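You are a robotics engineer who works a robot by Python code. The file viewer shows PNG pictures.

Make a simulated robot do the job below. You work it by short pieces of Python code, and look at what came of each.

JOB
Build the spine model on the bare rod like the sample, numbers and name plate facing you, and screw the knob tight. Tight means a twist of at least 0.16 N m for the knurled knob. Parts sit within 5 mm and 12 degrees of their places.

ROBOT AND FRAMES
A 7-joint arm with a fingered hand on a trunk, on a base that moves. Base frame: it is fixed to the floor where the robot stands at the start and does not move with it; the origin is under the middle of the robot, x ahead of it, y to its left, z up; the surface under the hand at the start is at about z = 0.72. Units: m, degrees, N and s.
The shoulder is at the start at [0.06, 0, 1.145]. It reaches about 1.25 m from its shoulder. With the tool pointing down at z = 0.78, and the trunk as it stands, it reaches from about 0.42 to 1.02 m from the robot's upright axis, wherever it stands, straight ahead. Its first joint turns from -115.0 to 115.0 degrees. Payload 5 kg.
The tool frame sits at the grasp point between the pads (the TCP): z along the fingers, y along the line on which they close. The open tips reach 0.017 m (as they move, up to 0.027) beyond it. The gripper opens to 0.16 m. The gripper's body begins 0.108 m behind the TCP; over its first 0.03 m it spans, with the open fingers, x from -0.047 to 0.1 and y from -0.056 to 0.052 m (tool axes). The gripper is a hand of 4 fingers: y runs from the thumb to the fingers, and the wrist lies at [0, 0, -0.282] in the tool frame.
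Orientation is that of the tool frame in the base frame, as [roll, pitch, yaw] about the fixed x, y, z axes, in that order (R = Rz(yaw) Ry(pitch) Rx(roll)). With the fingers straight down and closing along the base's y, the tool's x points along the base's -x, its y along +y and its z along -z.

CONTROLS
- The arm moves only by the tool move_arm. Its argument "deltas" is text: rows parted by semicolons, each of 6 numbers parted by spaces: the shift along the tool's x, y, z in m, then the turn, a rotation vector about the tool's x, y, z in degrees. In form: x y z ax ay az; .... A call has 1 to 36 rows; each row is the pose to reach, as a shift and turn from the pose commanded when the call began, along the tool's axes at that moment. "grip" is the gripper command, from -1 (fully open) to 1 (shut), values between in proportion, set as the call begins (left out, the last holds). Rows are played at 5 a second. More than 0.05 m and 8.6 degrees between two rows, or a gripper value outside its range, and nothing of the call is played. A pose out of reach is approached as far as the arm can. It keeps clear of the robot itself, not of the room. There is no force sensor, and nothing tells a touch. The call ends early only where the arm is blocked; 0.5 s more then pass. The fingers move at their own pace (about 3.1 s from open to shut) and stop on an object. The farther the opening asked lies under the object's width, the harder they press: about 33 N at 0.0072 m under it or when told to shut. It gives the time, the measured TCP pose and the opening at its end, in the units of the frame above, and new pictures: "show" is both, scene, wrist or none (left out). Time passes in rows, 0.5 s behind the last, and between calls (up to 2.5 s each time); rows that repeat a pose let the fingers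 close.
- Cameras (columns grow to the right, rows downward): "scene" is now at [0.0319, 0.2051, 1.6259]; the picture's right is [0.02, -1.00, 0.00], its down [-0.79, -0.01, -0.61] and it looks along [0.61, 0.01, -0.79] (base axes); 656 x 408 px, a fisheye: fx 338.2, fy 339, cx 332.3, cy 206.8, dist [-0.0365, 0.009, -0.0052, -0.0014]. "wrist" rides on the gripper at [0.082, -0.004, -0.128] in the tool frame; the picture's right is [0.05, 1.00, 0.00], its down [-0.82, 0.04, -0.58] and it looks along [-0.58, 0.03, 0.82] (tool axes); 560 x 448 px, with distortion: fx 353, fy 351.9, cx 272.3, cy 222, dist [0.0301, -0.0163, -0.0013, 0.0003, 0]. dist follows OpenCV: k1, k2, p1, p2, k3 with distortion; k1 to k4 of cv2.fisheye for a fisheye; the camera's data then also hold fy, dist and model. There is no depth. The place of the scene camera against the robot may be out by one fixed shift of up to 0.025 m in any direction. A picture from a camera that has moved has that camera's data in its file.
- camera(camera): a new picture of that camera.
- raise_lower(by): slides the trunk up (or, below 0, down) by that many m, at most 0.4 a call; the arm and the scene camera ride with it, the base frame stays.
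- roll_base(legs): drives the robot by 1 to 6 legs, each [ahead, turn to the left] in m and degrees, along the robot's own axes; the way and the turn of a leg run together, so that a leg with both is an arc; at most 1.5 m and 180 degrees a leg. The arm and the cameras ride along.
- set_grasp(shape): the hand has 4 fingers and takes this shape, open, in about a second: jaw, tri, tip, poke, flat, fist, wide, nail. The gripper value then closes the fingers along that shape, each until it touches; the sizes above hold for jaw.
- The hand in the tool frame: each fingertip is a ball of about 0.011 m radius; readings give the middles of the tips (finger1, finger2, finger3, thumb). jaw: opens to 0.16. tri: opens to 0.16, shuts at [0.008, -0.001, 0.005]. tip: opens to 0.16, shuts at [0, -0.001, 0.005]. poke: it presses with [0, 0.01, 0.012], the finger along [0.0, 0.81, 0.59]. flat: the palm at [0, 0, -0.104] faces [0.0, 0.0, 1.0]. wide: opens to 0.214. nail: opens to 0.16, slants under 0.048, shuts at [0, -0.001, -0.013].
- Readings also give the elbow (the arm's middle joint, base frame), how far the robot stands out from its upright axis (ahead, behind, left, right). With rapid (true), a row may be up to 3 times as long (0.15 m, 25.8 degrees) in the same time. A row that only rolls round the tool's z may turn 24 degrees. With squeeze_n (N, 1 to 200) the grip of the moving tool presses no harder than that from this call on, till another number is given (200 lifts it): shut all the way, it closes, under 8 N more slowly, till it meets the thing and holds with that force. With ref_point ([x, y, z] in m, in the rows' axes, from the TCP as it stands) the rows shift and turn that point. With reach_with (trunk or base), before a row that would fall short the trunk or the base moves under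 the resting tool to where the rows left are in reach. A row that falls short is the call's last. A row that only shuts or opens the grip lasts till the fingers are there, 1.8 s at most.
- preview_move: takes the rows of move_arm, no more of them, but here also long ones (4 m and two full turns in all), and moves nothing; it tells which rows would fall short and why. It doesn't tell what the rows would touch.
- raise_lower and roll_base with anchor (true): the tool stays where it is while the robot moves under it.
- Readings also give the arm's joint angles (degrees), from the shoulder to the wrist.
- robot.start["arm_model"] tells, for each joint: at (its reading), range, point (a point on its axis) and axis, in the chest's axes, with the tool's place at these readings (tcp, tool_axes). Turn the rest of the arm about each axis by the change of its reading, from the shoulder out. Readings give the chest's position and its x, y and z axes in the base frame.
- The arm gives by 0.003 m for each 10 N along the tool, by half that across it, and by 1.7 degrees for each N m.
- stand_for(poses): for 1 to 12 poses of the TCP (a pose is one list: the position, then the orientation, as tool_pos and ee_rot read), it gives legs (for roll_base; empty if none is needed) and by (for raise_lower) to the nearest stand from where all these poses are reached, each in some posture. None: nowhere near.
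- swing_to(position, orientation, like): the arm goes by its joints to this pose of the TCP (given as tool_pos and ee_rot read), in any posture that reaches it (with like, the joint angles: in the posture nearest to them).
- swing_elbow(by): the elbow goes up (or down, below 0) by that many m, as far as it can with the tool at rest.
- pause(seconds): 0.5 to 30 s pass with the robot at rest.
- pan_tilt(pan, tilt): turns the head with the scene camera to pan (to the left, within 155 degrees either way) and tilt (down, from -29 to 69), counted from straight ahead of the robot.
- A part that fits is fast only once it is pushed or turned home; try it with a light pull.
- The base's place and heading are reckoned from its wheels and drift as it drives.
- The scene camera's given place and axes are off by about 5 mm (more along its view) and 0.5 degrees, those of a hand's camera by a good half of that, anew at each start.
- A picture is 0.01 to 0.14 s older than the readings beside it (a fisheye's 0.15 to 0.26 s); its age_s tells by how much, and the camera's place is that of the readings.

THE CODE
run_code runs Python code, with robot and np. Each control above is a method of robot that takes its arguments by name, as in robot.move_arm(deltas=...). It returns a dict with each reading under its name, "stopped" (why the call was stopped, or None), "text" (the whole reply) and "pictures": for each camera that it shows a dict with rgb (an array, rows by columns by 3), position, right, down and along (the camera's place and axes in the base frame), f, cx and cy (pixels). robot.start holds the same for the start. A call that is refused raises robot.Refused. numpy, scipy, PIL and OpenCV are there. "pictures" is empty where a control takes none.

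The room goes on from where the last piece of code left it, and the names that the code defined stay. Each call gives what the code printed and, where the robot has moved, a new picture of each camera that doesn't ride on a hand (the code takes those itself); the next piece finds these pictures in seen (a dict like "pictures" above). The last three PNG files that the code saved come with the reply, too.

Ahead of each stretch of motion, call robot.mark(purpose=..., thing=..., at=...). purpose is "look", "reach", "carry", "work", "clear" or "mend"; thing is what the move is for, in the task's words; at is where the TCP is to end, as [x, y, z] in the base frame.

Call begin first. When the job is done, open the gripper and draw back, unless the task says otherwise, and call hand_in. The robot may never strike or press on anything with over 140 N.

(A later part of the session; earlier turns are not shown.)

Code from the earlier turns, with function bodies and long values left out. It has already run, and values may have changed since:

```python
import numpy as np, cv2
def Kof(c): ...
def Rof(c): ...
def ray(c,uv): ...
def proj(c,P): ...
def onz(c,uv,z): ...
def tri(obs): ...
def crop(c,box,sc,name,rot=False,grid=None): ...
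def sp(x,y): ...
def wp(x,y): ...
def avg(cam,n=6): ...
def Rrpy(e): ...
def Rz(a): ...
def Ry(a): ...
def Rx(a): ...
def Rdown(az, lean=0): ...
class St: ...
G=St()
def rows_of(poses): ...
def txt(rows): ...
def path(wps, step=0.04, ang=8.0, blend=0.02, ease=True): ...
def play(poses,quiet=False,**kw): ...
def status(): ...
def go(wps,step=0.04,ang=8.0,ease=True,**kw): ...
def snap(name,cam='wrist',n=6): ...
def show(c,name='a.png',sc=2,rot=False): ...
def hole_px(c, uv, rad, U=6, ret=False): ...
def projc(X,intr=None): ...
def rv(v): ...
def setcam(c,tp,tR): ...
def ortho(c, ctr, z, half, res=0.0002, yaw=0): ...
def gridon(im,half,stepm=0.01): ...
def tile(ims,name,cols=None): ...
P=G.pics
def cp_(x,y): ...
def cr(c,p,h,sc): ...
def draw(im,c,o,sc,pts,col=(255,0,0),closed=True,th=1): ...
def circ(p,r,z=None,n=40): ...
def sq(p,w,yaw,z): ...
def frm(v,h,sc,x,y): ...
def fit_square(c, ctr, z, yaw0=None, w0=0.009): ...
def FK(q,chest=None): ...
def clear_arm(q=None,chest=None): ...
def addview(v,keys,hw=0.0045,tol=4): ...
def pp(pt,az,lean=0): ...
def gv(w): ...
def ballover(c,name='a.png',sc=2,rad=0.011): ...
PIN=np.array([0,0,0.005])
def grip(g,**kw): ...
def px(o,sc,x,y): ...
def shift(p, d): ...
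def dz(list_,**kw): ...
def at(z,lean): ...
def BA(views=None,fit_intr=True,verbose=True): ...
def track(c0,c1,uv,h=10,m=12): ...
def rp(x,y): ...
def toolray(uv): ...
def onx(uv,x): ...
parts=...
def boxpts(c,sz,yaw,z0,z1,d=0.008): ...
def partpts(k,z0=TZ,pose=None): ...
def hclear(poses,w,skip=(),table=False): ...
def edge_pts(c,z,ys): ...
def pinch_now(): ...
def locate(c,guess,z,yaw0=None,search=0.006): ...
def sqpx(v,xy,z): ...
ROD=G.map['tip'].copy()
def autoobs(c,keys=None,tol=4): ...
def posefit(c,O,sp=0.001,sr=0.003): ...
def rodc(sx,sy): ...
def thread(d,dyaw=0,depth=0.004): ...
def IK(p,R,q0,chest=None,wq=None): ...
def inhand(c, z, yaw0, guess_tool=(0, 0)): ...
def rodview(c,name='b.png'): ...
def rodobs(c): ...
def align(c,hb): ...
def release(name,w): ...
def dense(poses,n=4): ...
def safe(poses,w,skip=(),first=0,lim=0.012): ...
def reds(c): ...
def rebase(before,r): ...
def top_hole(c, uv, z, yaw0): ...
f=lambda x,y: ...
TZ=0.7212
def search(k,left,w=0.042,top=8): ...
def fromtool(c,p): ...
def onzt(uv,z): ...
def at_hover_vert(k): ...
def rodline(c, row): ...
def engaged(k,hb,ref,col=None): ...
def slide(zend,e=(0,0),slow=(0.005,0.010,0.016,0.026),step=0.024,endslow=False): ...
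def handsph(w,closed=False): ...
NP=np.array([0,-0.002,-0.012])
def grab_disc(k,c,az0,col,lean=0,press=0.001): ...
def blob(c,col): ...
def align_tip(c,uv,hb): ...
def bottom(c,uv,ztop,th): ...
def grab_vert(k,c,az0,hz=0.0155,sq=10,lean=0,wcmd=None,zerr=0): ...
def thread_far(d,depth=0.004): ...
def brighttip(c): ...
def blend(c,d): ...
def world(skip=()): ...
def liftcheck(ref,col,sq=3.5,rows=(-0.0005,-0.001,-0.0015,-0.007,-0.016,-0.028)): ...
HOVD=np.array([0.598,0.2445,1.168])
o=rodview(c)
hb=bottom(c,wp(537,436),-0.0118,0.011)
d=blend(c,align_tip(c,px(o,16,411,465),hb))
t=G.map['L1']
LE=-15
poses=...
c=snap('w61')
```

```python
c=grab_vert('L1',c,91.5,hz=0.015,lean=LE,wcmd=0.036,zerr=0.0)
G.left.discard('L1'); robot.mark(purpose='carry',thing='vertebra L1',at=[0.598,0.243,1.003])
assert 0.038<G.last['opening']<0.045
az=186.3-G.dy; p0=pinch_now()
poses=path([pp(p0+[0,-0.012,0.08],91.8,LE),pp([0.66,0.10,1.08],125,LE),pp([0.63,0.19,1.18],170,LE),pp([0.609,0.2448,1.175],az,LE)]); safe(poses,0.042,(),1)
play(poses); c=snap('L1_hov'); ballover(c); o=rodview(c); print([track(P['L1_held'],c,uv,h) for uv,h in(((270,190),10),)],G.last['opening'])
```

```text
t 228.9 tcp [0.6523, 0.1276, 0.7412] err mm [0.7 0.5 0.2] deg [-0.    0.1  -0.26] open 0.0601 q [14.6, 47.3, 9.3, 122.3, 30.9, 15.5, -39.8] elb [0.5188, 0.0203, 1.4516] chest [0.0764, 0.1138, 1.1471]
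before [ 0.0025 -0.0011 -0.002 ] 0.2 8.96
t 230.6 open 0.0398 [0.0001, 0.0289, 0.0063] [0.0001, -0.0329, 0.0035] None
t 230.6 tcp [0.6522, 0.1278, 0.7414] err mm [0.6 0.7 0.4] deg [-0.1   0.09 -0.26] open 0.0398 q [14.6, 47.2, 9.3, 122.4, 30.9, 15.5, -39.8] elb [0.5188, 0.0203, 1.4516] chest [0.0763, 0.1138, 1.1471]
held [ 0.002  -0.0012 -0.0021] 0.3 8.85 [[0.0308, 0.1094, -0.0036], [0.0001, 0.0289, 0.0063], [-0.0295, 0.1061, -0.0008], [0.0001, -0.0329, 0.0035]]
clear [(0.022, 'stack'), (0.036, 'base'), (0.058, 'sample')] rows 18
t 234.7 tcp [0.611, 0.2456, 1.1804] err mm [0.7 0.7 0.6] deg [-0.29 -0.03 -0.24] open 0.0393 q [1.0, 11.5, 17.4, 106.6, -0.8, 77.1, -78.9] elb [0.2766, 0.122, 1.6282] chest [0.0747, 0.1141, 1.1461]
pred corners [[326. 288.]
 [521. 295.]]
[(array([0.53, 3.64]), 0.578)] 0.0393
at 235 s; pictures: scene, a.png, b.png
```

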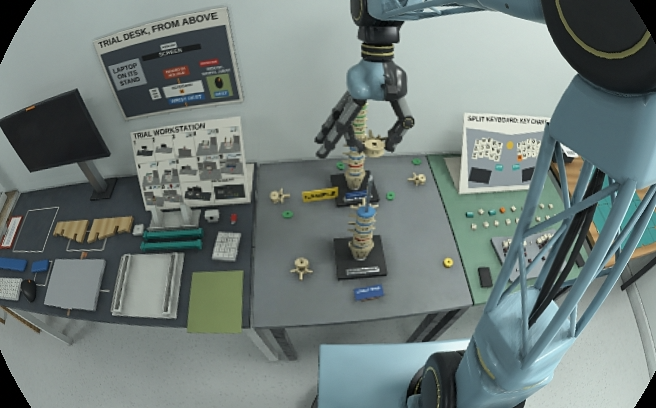

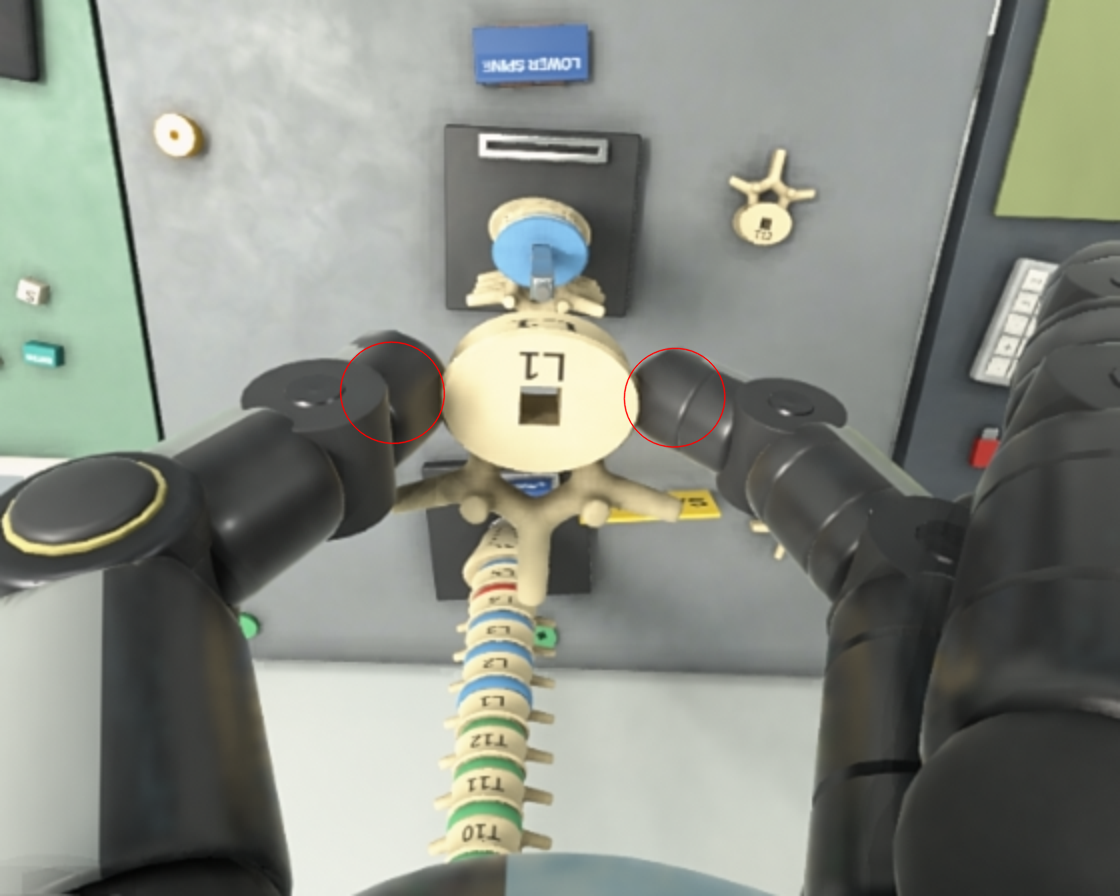

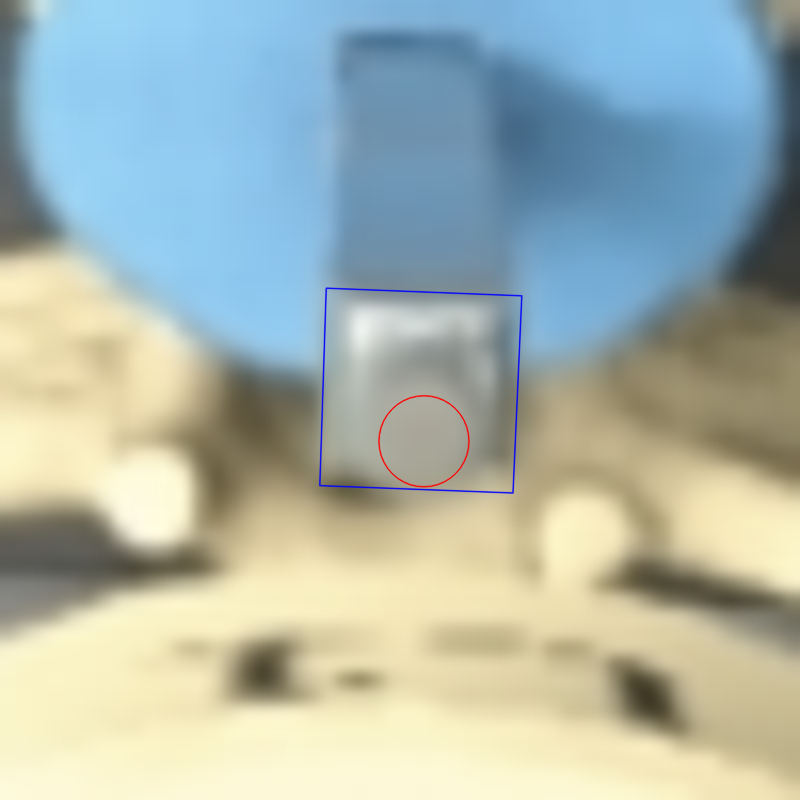

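```python
tr=[track(P['L1_held'],c,uv,h) for uv,h in(((271,182),8),((297,256),6))]; print(tr)
hb=G.h+c['cR'].T@np.array([0,0,-0.0225])+[-0.0002,0,0]; print(hb)
assert np.abs(tr[0][0]).max()<1.5
d=blend(c,align_tip(c,px(o,16,422,429),hb)); print(d)
thread_far(d,0.006)
c=snap('L1_eng'); posefit(c,autoobs(c),sp=np.array([0.002,0.002,0.001])); e=ROD-fromtool(c,hb); print(e,track(P['L1_hov'],c,(271,182),8)); crop(c,(200,100,340,270),6,'a.png')
```

```text
[(array([0.57, 0.2 ]), 0.94), (array([ 0.16, -1.45]), 0.894)]
[-0.004  -0.0012  0.0196]
pose err mm [ 0.43  0.41 -0.19] deg [-0.23 -0.03 -0.  ] {'T12': 0.1, 'tip': 0.0}
to tip [-0.0119 -0.0004 -0.0573]
[-0.0115 -0.0003 -0.0573]
t 236.5 tcp [0.6008, 0.2442, 1.1177] err mm [ 2.  -0.4  1.1] deg [-0.19 -0.02 -0.36] open 0.0395 q [0.7, 13.7, 17.3, 112.5, -1.4, 69.2, -78.3] elb [0.2937, 0.1271, 1.6225] chest [0.0749, 0.114, 1.1461]
pose err mm [ 0.72 -1.11 -0.08] deg [-0.06 -0.03 -0.01] {'T12': 0.0}
[-0.0006  0.0014  0.0059] (array([0.1 , 0.06]), 0.997)
at 237 s; pictures: scene, a.png
```

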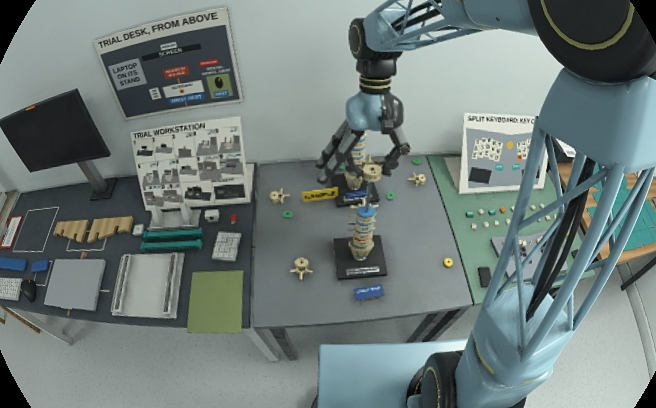

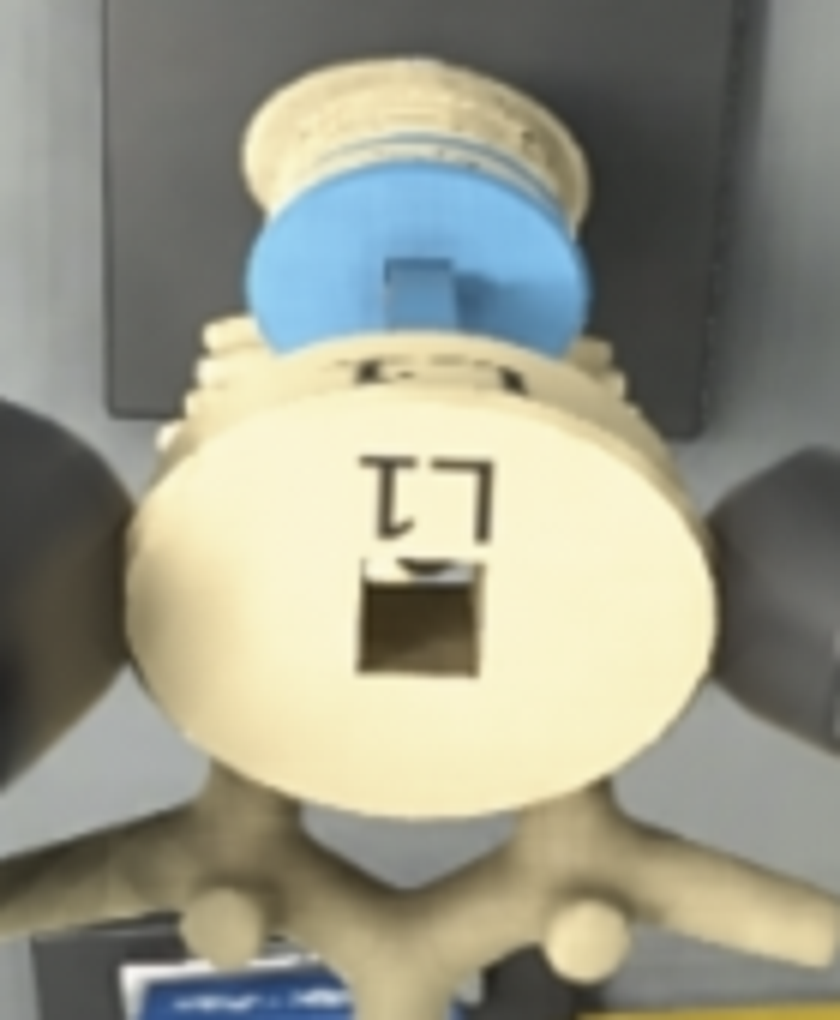

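```python
import inspect
robot.mark(purpose='carry',thing='vertebra L1',at=[0.5986,0.2454,1.0])
print(G.last['tool_pos'],G.last['ee_rot'],G.R@PIN, PIN, NP)
c0=snap('l1a')
slide(1.02,(-0.0002,0.0008))
c=snap('l1b'); show(c,'a.png'); print(blob(c,'w') if False else '')
show(c0,'b.png')
```

```text
[0.6008, 0.2442, 1.1177] [-179.8, -15.0, -174.4] [-0.0013 -0.0001 -0.0048] [0.    0.    0.005] [ 0.    -0.002 -0.012]
t 238.4 tcp [0.6001, 0.2461, 1.0193] err mm [ 1.5  0.7 -0.7] deg [-0.2   0.08 -0.36] open 0.0392 q [-0.4, 20.6, 16.8, 117.3, -3.6, 57.8, -76.5] elb [0.3492, 0.1286, 1.601] chest [0.0749, 0.1138, 1.1461]
at 238 s; pictures: scene, a.png, b.png
```

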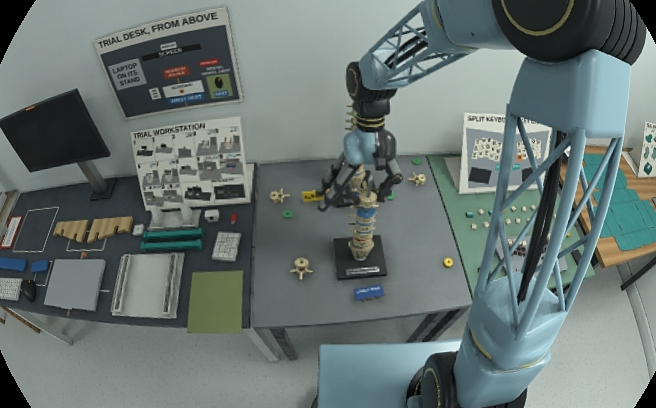

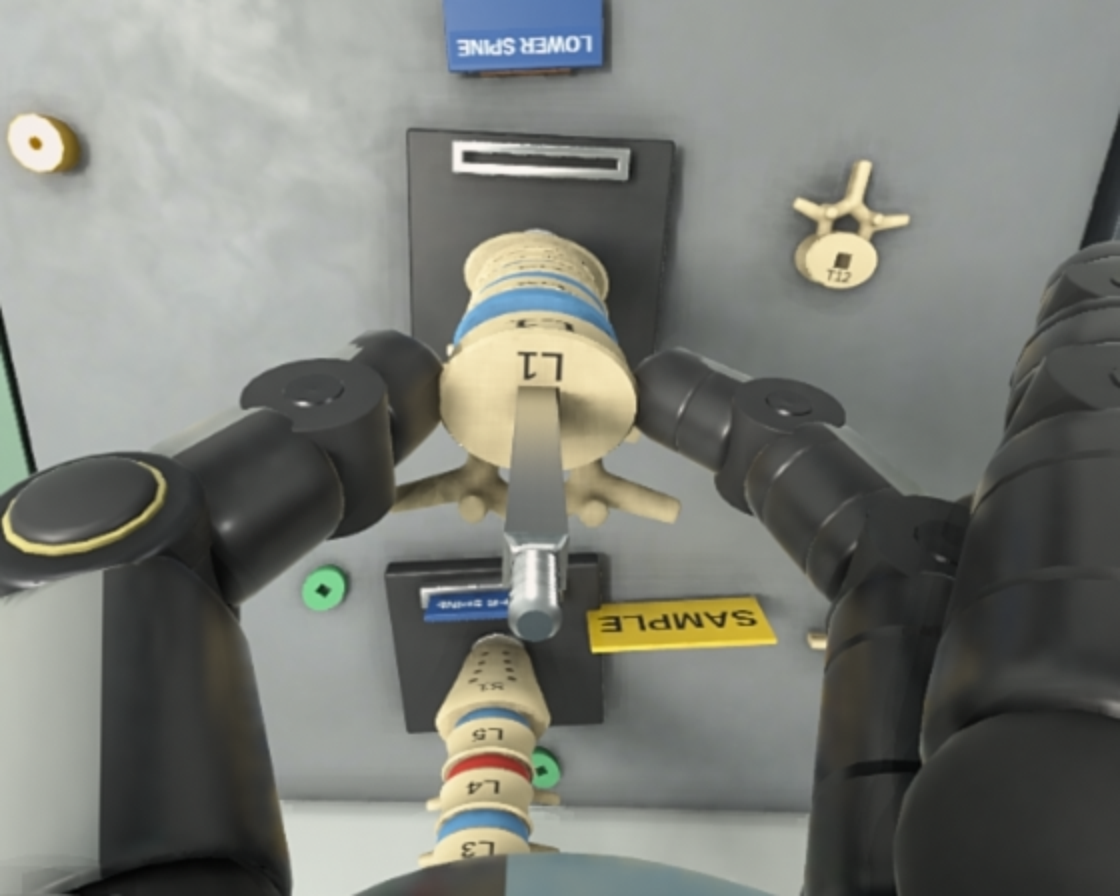

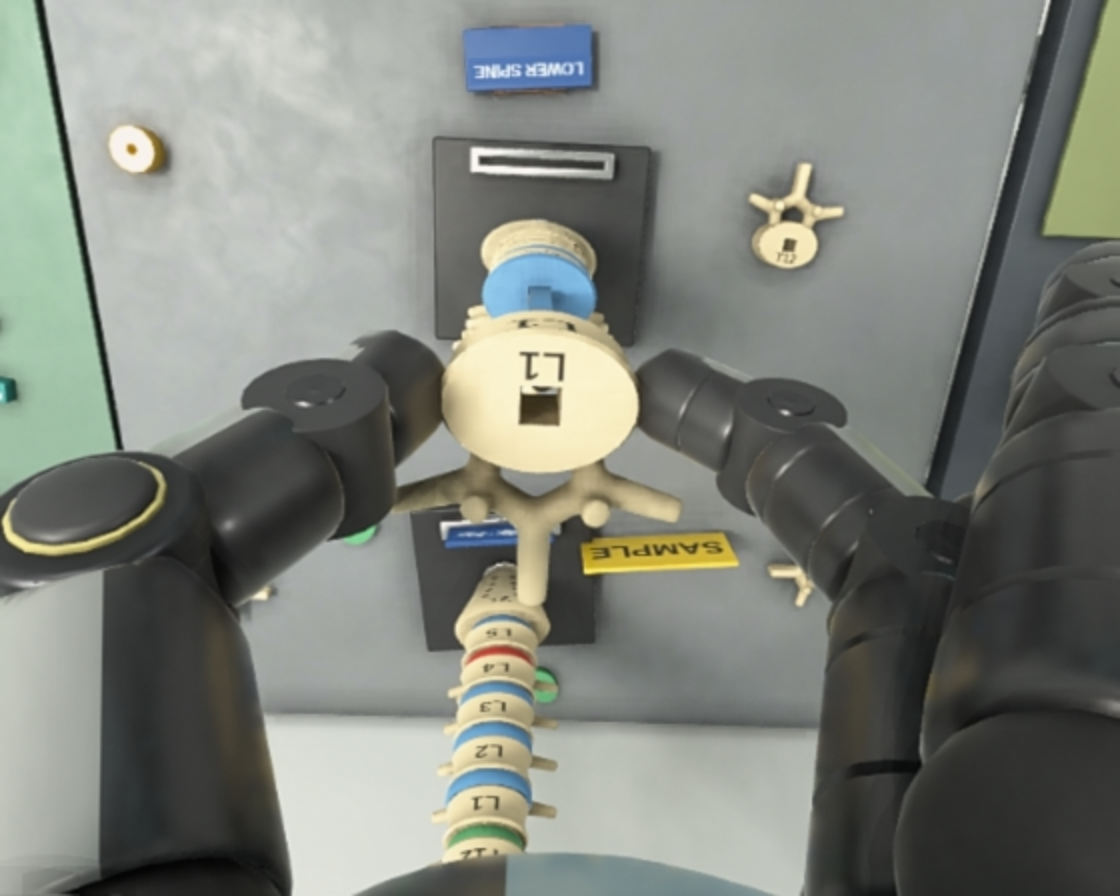

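```python
dz([0.009,0.015,0.017])
robot.mark(purpose='clear',thing='vertebra L1',at=G.p.tolist())
grip(gv(0.062))
c=snap('l1c'); show(c,'a.png')
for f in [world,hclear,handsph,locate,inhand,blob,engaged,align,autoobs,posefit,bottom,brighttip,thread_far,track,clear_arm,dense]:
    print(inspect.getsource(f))
print(parts, G.map)
```

```text
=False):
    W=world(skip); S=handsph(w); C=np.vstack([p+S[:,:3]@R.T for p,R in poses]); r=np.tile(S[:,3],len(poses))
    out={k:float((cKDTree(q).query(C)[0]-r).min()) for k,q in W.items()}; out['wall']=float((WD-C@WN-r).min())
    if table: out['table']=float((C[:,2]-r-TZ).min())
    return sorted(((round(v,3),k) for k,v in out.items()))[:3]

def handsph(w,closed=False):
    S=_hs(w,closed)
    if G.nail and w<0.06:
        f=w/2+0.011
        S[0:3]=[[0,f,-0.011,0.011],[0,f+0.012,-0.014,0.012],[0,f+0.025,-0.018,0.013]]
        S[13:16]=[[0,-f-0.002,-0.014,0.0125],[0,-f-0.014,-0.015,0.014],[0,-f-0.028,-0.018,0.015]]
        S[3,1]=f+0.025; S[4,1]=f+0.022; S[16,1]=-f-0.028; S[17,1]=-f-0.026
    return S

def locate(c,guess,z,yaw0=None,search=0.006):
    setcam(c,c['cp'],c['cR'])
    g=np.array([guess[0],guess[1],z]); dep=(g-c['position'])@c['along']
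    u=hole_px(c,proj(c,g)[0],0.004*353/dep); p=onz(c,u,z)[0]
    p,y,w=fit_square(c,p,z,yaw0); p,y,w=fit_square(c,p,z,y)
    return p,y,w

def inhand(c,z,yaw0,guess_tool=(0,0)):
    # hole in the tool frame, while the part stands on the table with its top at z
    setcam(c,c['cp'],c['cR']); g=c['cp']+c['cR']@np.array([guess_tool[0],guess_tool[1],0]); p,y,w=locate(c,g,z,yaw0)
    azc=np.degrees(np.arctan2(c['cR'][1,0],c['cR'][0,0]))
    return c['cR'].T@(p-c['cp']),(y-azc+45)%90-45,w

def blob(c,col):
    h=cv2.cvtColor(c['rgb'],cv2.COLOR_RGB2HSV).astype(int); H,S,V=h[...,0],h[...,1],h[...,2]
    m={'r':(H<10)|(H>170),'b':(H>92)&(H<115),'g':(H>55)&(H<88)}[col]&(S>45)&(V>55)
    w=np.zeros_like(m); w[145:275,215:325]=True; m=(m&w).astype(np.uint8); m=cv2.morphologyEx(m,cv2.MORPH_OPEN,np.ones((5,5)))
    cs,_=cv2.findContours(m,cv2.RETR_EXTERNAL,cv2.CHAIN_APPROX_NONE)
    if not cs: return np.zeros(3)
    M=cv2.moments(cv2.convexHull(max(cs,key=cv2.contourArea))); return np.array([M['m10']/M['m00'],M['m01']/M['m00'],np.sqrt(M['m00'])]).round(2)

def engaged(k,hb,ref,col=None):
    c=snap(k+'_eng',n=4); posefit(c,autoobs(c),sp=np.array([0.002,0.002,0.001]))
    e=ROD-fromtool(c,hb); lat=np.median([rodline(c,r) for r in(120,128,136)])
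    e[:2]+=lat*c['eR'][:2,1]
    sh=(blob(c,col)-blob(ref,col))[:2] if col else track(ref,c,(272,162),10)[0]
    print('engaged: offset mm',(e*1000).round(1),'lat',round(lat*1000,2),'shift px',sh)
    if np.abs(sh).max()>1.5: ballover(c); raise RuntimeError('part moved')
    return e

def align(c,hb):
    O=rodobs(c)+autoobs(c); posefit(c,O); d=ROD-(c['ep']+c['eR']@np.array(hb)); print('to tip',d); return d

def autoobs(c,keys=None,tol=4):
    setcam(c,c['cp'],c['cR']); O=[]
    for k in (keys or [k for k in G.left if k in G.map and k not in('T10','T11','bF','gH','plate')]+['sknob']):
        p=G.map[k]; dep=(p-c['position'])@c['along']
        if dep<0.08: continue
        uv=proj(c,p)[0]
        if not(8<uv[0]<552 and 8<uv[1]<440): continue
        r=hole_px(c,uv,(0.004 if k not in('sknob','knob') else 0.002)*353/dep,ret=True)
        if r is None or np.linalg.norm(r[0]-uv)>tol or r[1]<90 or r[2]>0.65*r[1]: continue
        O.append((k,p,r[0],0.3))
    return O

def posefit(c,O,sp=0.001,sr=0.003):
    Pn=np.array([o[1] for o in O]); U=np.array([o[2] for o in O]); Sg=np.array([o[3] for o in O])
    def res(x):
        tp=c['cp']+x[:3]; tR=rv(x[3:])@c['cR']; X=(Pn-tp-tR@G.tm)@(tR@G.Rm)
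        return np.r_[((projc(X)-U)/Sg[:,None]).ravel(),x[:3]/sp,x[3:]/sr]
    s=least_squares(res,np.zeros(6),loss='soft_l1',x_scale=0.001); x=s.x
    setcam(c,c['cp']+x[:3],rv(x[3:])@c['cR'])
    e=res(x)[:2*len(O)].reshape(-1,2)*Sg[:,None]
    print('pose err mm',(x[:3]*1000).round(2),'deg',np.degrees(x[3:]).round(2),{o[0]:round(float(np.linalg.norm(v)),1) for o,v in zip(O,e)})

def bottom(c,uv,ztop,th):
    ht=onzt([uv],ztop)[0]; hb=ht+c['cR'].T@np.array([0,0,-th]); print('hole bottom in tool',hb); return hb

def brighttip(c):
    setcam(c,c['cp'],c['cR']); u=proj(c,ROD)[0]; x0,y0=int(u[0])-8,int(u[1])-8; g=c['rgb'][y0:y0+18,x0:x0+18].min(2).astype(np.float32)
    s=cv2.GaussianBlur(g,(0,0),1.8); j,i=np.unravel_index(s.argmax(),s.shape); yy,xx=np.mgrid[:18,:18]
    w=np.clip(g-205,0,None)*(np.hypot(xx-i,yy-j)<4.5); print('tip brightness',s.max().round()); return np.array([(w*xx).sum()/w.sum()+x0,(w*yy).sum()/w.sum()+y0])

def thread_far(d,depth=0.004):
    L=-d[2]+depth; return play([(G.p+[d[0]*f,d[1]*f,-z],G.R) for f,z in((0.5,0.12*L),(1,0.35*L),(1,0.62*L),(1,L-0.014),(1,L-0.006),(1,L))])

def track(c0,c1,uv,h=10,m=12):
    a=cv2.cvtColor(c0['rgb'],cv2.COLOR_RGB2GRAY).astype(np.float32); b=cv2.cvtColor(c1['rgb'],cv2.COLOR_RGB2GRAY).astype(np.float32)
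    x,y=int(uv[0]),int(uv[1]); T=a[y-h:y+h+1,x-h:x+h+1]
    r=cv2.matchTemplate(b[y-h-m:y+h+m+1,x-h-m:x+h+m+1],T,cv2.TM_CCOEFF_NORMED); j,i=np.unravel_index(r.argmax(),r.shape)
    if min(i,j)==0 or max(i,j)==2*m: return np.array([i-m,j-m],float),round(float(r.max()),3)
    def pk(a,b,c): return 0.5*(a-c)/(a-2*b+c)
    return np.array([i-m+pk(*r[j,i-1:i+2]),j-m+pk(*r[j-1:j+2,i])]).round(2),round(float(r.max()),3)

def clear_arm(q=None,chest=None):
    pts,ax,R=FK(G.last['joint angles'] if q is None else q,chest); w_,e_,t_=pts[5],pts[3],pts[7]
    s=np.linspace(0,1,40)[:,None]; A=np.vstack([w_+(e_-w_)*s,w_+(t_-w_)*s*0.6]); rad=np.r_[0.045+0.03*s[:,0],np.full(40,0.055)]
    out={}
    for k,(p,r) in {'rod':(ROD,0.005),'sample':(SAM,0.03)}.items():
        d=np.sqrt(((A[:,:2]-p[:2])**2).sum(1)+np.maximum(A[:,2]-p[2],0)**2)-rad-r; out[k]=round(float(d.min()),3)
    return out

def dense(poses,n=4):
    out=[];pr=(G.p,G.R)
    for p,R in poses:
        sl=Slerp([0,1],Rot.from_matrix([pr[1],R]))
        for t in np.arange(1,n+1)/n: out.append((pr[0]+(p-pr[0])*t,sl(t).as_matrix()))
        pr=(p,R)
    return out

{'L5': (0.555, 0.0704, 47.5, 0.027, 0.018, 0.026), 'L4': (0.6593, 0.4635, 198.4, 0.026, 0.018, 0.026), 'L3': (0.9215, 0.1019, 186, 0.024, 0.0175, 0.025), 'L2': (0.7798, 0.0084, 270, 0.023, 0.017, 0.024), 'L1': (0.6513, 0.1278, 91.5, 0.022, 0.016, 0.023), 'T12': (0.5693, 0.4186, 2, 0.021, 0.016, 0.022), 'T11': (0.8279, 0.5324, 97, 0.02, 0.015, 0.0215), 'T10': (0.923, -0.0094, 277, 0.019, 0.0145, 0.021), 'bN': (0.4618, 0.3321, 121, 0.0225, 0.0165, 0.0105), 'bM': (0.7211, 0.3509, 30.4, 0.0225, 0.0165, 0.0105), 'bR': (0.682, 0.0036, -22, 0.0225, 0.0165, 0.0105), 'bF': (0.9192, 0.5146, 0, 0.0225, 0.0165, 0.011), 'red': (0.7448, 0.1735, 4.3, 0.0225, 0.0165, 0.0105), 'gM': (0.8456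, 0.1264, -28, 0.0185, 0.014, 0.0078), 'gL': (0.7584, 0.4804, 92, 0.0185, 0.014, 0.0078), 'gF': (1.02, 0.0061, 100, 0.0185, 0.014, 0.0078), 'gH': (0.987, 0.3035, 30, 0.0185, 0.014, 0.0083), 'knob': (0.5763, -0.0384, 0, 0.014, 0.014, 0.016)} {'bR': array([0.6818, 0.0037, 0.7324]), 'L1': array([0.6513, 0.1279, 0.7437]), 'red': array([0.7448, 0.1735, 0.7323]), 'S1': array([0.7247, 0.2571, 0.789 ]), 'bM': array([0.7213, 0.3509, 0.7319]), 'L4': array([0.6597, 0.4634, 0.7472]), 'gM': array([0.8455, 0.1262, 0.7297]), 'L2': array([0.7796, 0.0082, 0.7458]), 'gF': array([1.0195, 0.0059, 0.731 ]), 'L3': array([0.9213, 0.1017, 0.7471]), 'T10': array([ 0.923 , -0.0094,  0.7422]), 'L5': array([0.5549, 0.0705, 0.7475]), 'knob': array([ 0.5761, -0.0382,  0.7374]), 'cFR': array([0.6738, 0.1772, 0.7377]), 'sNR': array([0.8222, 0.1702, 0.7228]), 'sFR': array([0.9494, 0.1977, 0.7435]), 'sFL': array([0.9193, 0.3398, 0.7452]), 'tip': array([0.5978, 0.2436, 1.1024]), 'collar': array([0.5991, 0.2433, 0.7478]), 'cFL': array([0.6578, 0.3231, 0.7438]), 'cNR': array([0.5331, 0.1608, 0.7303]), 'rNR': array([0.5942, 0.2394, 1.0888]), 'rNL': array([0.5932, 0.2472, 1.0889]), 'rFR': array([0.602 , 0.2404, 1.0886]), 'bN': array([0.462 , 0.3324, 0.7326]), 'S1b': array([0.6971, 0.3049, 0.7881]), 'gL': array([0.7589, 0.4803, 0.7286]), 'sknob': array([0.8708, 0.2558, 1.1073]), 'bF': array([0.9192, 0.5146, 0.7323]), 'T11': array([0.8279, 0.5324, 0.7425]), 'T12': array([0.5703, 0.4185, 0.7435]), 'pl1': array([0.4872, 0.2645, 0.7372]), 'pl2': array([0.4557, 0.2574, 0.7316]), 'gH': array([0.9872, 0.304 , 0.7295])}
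at 241 s; pictures: scene, a.png
```

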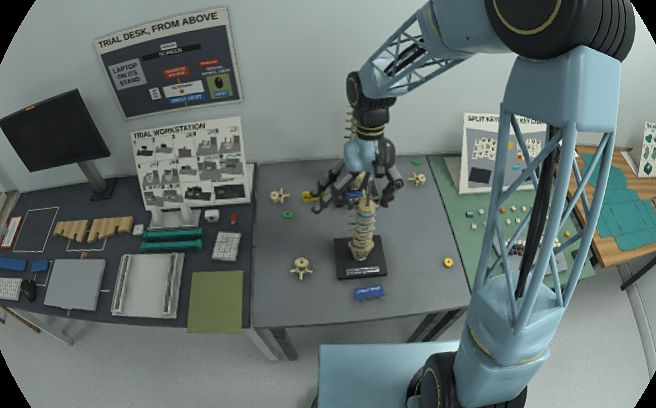

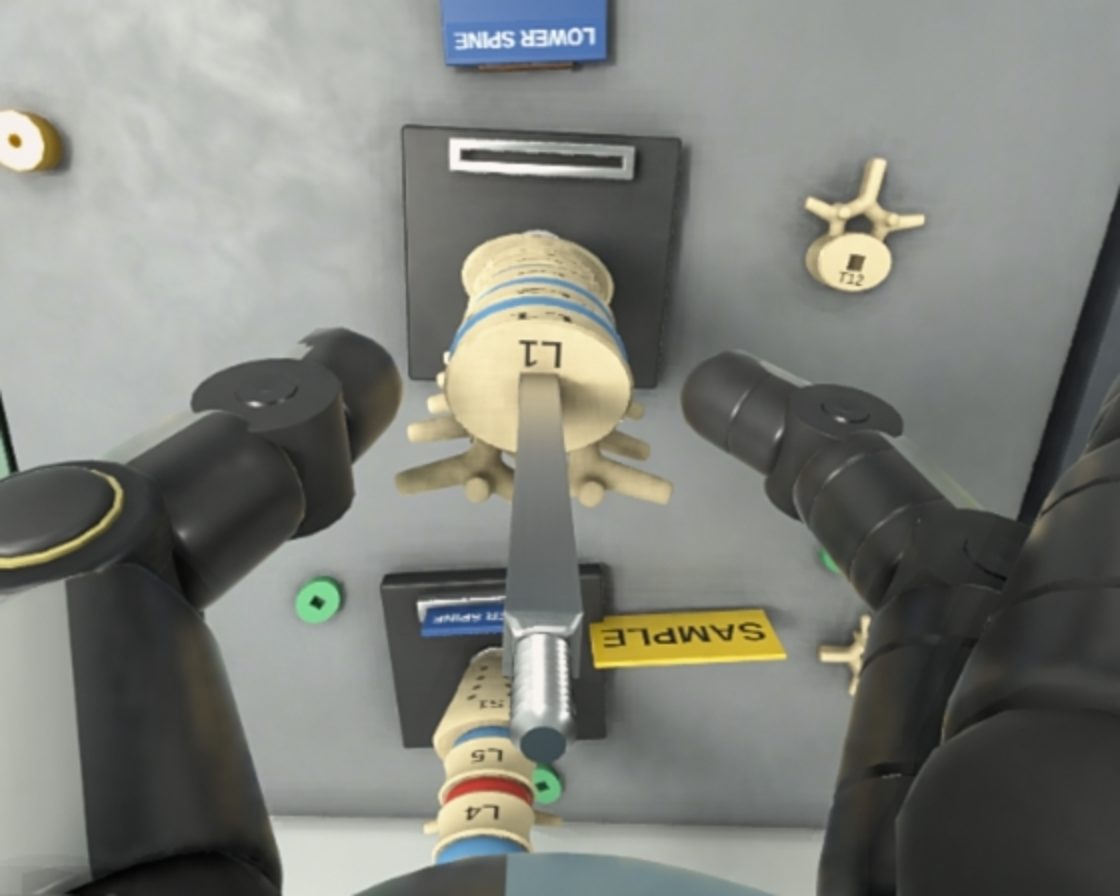

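```python
G.stack=0.995; G.left.discard('L1')
status()
G.nail=True
def npose(k,az,lean=0):
    R=Rdown(az,lean); tp=np.array([G.map[k][0],G.map[k][1],0])-R@NP; tp[2]=TZ; return tp,R
for k,azs in (('gM',(62,152,242,332)),('gL',(2,92,182,272)),('gF',(10,100,190,280))):
    for az in azs:
        for lean in (0,10,-10):
            print(k,az,lean,hclear([npose(k,az,lean)],0.044,(k,)))
```

```text
t 241.0 tcp [0.6003, 0.2462, 1.0035] err mm [1.7 0.8 0.5] deg [-0.19 -0.02 -0.36] open 0.0617 q [-0.5, 21.9, 16.6, 118.0, -4.1, 55.7, -76.2] elb [0.359, 0.1285, 1.5942] chest [0.0749, 0.1139, 1.1461]
gM 62 0 [(0.005, 'T10'), (0.014, 'sample'), (0.059, 'gF')]
gM 62 10 [(-0.002, 'sample'), (0.01, 'T10'), (0.059, 'gF')]
gM 62 -10 [(0.0, 'T10'), (0.017, 'sample'), (0.058, 'gF')]
gM 152 0 [(-0.01, 'sample'), (0.062, 'sign'), (0.069, 'gH')]
gM 152 10 [(-0.009, 'sample'), (0.062, 'sign'), (0.07, 'gH')]
gM 152 -10 [(-0.008, 'sample'), (0.063, 'sign'), (0.069, 'gH')]
gM 242 0 [(0.019, 'sample'), (0.037, 'base'), (0.041, 'T10')]
gM 242 10 [(0.019, 'sample'), (0.037, 'base'), (0.04, 'T10')]
gM 242 -10 [(0.006, 'sample'), (0.037, 'base'), (0.041, 'T10')]
gM 332 0 [(-0.01, 'sample'), (0.048, 'T10'), (0.116, 'wall')]
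gM 332 10 [(-0.01, 'sample'), (0.041, 'T10'), (0.1, 'wall')]
gM 332 -10 [(-0.011, 'sample'), (0.054, 'T10'), (0.117, 'sign')]
gL 2 0 [(-0.0, 'sign'), (0.025, 'T11'), (0.026, 'sample')]
gL 2 10 [(-0.008, 'sign'), (0.025, 'T11'), (0.026, 'sample')]
gL 2 -10 [(0.01, 'sign'), (0.026, 'T11'), (0.026, 'sample')]
gL 92 0 [(-0.003, 'T11'), (0.01, 'sign'), (0.098, 'boardL')]
gL 92 10 [(-0.003, 'T11'), (0.02, 'sign'), (0.09, 'boardL')]
gL 92 -10 [(-0.003, 'sign'), (-0.002, 'T11'), (0.103, 'sample')]
gL 182 0 [(0.021, 'boardL'), (0.024, 'sign'), (0.028, 'T11')]
gL 182 10 [(0.024, 'boardL'), (0.026, 'sign'), (0.028, 'T11')]
gL 182 -10 [(0.015, 'sign'), (0.02, 'boardL'), (0.028, 'T11')]
gL 272 0 [(0.001, 'T11'), (0.033, 'sign'), (0.043, 'T12')]
gL 272 10 [(0.001, 'T11'), (0.024, 'sign'), (0.043, 'T12')]
gL 272 -10 [(0.001, 'T11'), (0.035, 'sign'), (0.043, 'T12')]
gF 10 0 [(-0.06, 'wall'), (-0.003, 'boardR'), (0.045, 'T10')]
gF 10 10 [(-0.079, 'wall'), (0.001, 'boardR'), (0.046, 'T10')]
gF 10 -10 [(-0.038, 'wall'), (-0.005, 'boardR'), (0.045, 'T10')]
gF 100 0 [(-0.095, 'wall'), (0.005, 'T10'), (0.085, 'boardR')]
gF 100 10 [(-0.095, 'wall'), (0.005, 'T10'), (0.103, 'boardR')]
gF 100 -10 [(-0.095, 'wall'), (0.005, 'T10'), (0.05, 'boardR')]
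gF 190 0 [(-0.023, 'wall'), (0.047, 'T10'), (0.053, 'boardR')]
gF 190 10 [(-0.001, 'wall'), (0.048, 'T10'), (0.052, 'boardR')]
gF 190 -10 [(-0.06, 'wall'), (0.047, 'T10'), (0.053, 'boardR')]
gF 280 0 [(-0.036, 'wall'), (-0.008, 'T10'), (0.071, 'boardR')]
gF 280 10 [(-0.036, 'wall'), (-0.01, 'T10'), (0.047, 'boardR')]
gF 280 -10 [(-0.035, 'wall'), (-0.006, 'T10'), (0.073, 'boardR')]
at 241 s; pictures: none, as the robot has not moved
```

```python
tp,R=npose('gL',182,0)
robot.mark(purpose='reach',thing='green disc',at=tp.round(4).tolist())
r=robot.set_grasp(shape='nail'); G.last=r; print(r['opening'],r['fingertips'])
G.nail=True
W=[(G.p+[0,0,0.145],G.R),(np.array([0.70,0.44,1.10]),Rdown(184,-5)),(tp+[0,0,0.12],R),(tp+[0,0,0.04],R)]
ps=path(W,step=0.045)
d=dense(ps); print(hclear(d[8:],0.044,('gL',)),hclear(d[8:],0.11,('gL',)),len(ps))
print(robot.preview_move(deltas=txt(rows_of(ps)))['text'][:400])
```

```text
0.1599 [[0.0303, 0.1217, -0.0121], [-0.0006, 0.0893, 0.0066], [-0.0303, 0.1233, -0.0126], [-0.0003, -0.0903, 0.0059]]
[(0.021, 'rod'), (0.025, 'sign'), (0.038, 'T11')] [(0.028, 'sign'), (0.033, 'rod'), (0.041, 'boardL')] 18
every row is in reach
fingertips at the last pose, as now bent (base frame): [[0.727, 0.604, 0.774], [0.758, 0.572, 0.755], [0.787, 0.607, 0.775], [0.764, 0.393, 0.757]]
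at 242 s; pictures: scene
```

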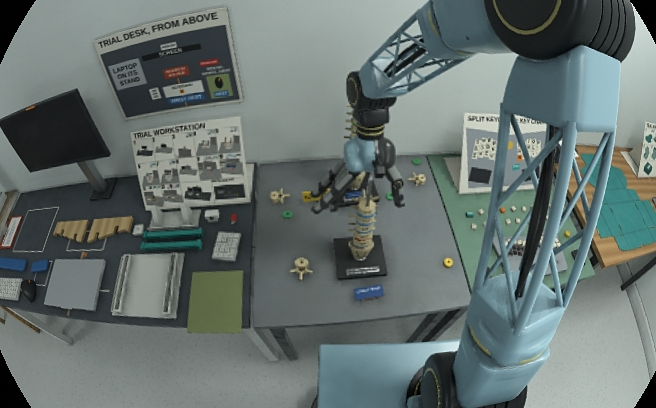

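```python
play(ps,grip=gv(0.044))
c=snap('gL_h'); ballover(c); print(locate(c,G.map['gL'],TZ+0.0083,182),G.map['gL'],c['tips'])
```

```text
t 246.0 tcp [0.7609, 0.4841, 0.7621] err mm [2.1 1.8 0.9] deg [ 0.1  0.1 -0.1] open 0.0422 q [-22.4, 55.2, 11.8, 91.1, -16.6, 35.4, -49.0] elb [0.5337, 0.2872, 1.3943] chest [0.075, 0.1141, 1.1456]
(array([0.7572, 0.4792, 0.7295]), np.float64(183.1129540533534), np.float64(8.671515659581404)) [0.7589 0.4803 0.7286] [[0.0306, 0.1254, -0.0156], [-0.0006, 0.0322, -0.0125], [-0.03, 0.1193, -0.0096], [-0.0003, -0.0355, -0.0141]]
at 246 s; pictures: scene, a.png
```

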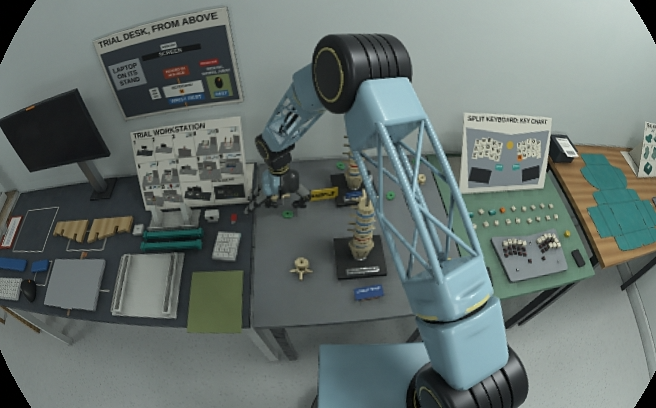

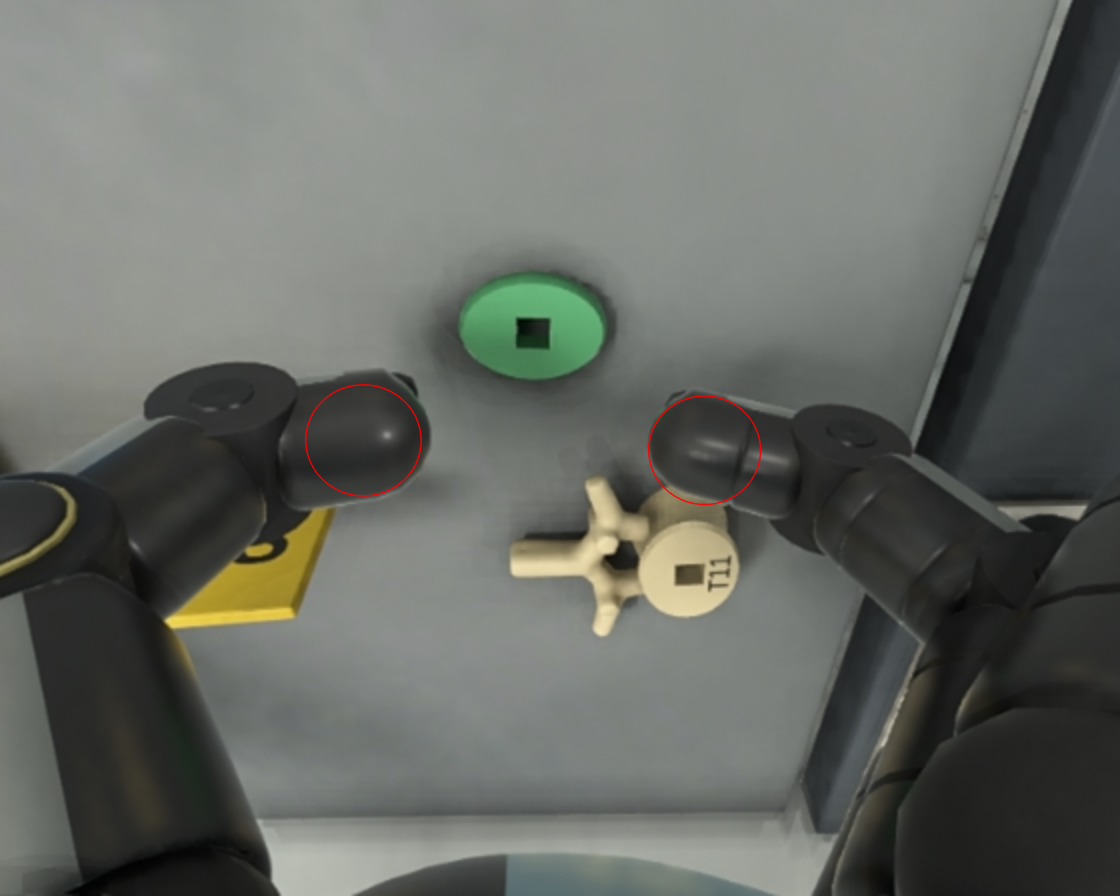

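```python
ref=grab_disc('gL',c,182,'g',press=0.0015)
```

```text
t 247.5 tcp [0.7613, 0.4813, 0.7214] err mm [ 3.5 -0.4  1.7] deg [ 1.11 -0.14 -0.41] open 0.0422 q [-22.1, 58.5, 11.6, 90.8, -17.5, 31.8, -49.6] elb [0.5456, 0.2893, 1.3694] chest [0.0747, 0.1139, 1.1456]
before [ 0.0026 -0.0008 -0.0098] 0.9 8.44 [[0.0306, 0.1254, -0.0156], [-0.0006, 0.0322, -0.0125], [-0.0305, 0.1237, -0.0138], [-0.0003, -0.0355, -0.0141]]
t 248.6 open 0.0314 [-0.0002, 0.0249, -0.0133] [-0.0002, -0.0291, -0.0145] None
t 248.6 tcp [0.7613, 0.4844, 0.7228] err mm [3.5 2.7 3.1] deg [ 1.32 -0.33 -0.11] open 0.0314 q [-22.0, 58.5, 11.8, 90.8, -17.4, 31.6, -49.8] elb [0.5456, 0.2893, 1.3694] chest [0.0745, 0.1139, 1.1457]
held [ 0.0018 -0.0018 -0.0098] 0.3 8.37
at 249 s; pictures: scene, a.png
```

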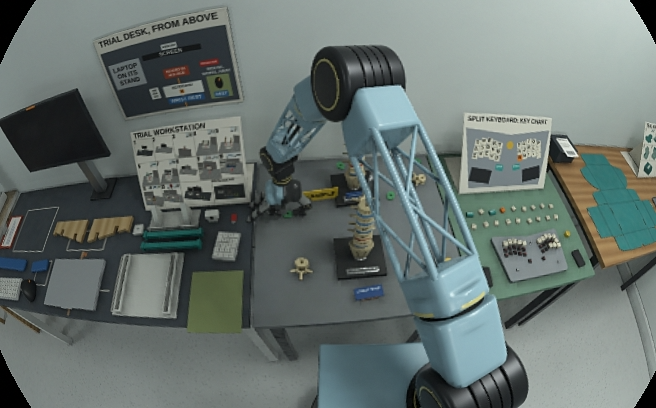

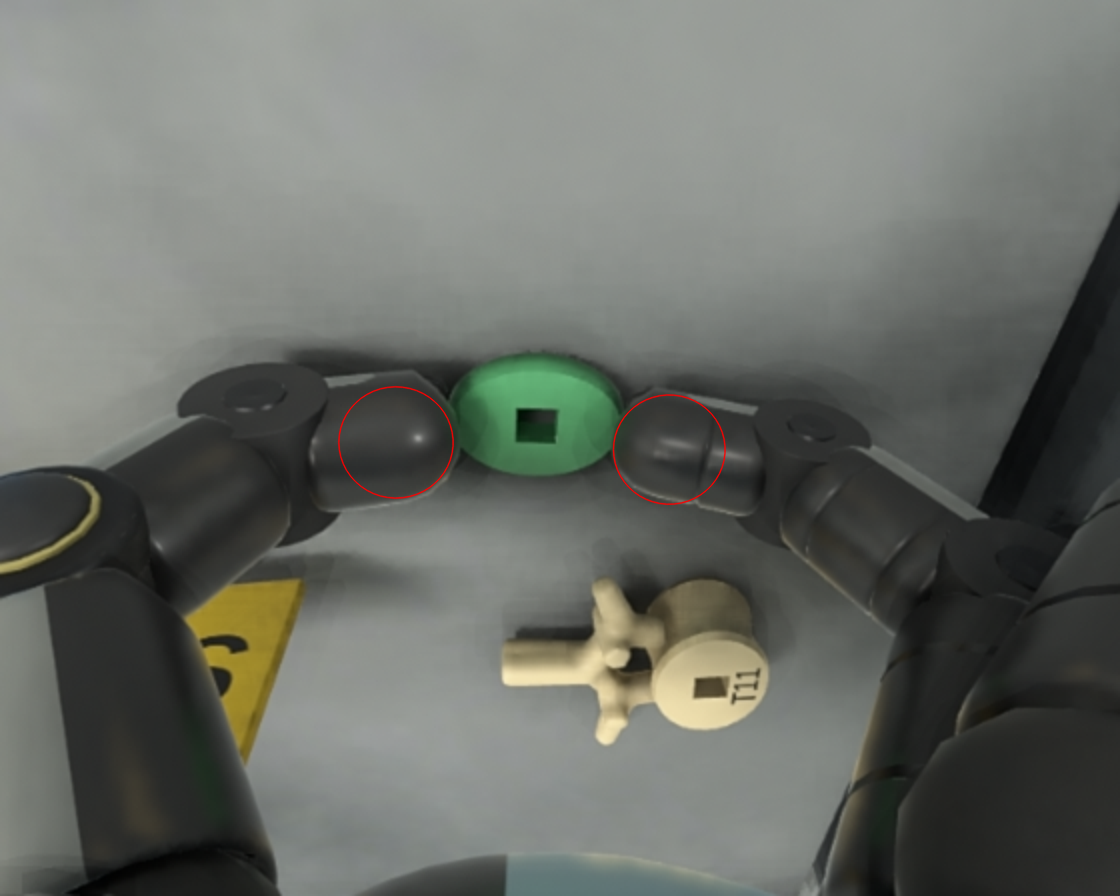

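```python
robot.mark(purpose='carry',thing='green disc',at=[0.598,0.245,1.02])
dz([-0.001,-0.002,-0.004,-0.010,-0.018],squeeze_n=3.5)
c=snap('lift',n=4); print(blob(c,'g'),blob(ref,'g'),G.last['opening'],c['tips']); ballover(c)
```

```text
t 250.1 tcp [0.7592, 0.4815, 0.7398] err mm [ 1.4 -0.2  2.1] deg [ 0.1   0.01 -0.11] open 0.0284 q [-22.4, 57.1, 11.6, 91.1, -17.5, 33.5, -49.4] elb [0.5394, 0.2889, 1.3841] chest [0.0749, 0.114, 1.1456]
[268.73 204.92  66.36] [268.12 207.07  66.45] 0.0284 [[0.0294, 0.108, -0.0034], [0.0002, 0.0249, -0.0112], [-0.0298, 0.1091, -0.0029], [-0.0001, -0.0285, -0.0146]]
at 250 s; pictures: scene, a.png
```

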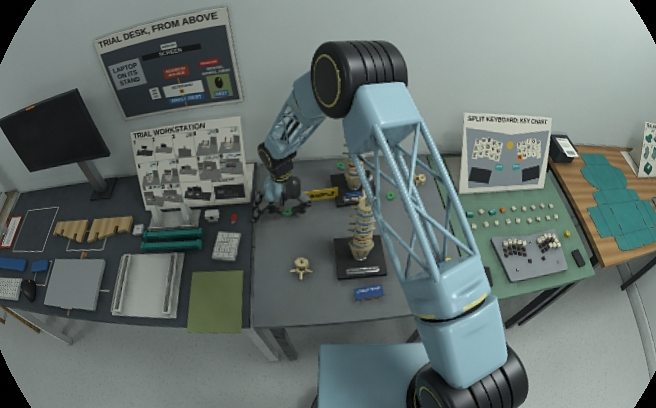

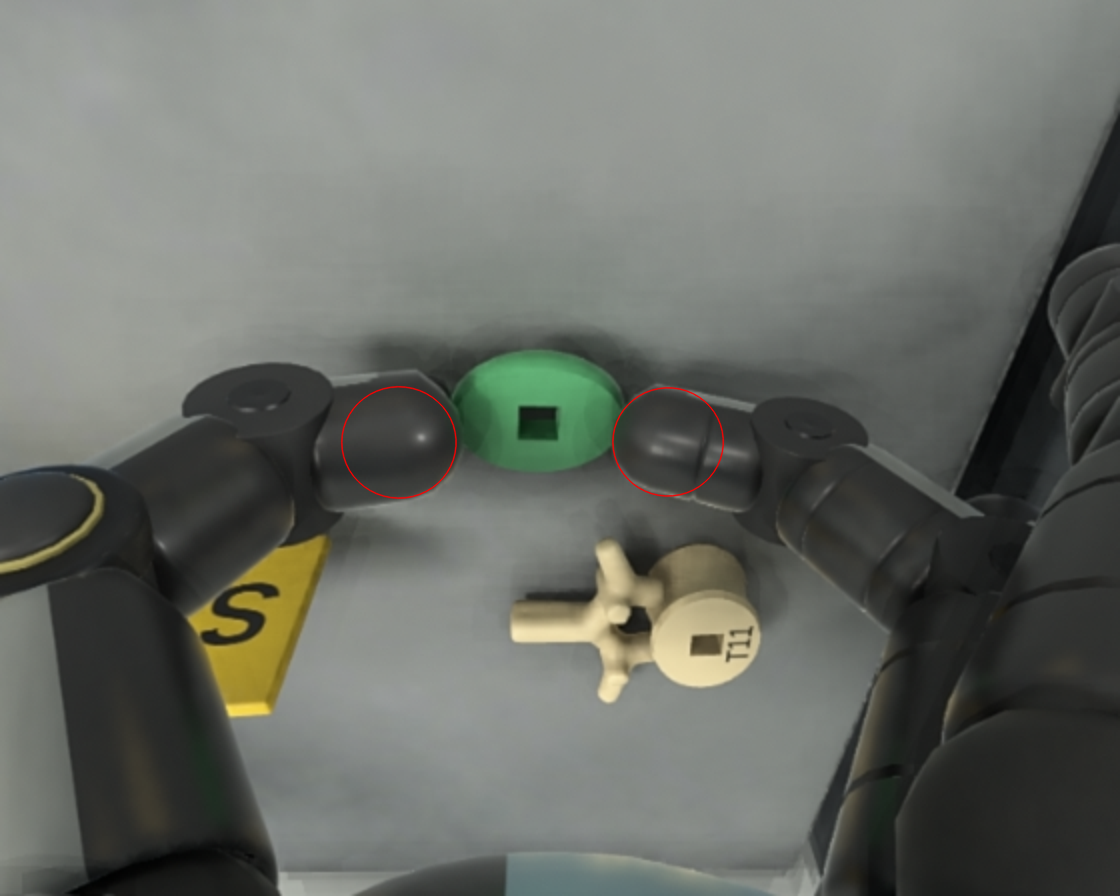

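```python
r=robot.pause(seconds=0.8); G.last=r
c2=snap('lift2',n=4); print(blob(c2,'g'),blob(c,'g'),G.last['opening'],c2['tips'])
ims=[cv2.resize(x['rgb'][165:255,205:335],None,fx=6,fy=6,interpolation=cv2.INTER_CUBIC) for x in (ref,c,c2)]
from PIL import Image
Image.fromarray(np.vstack(ims)).save('a.png')
```

```text
[268.99 204.98  66.29] [268.73 204.92  66.36] 0.0285 [[0.0294, 0.108, -0.0034], [0.0002, 0.0249, -0.0112], [-0.0303, 0.1075, -0.0026], [-0.0001, -0.0285, -0.0146]]
at 251 s; pictures: scene, a.png
```

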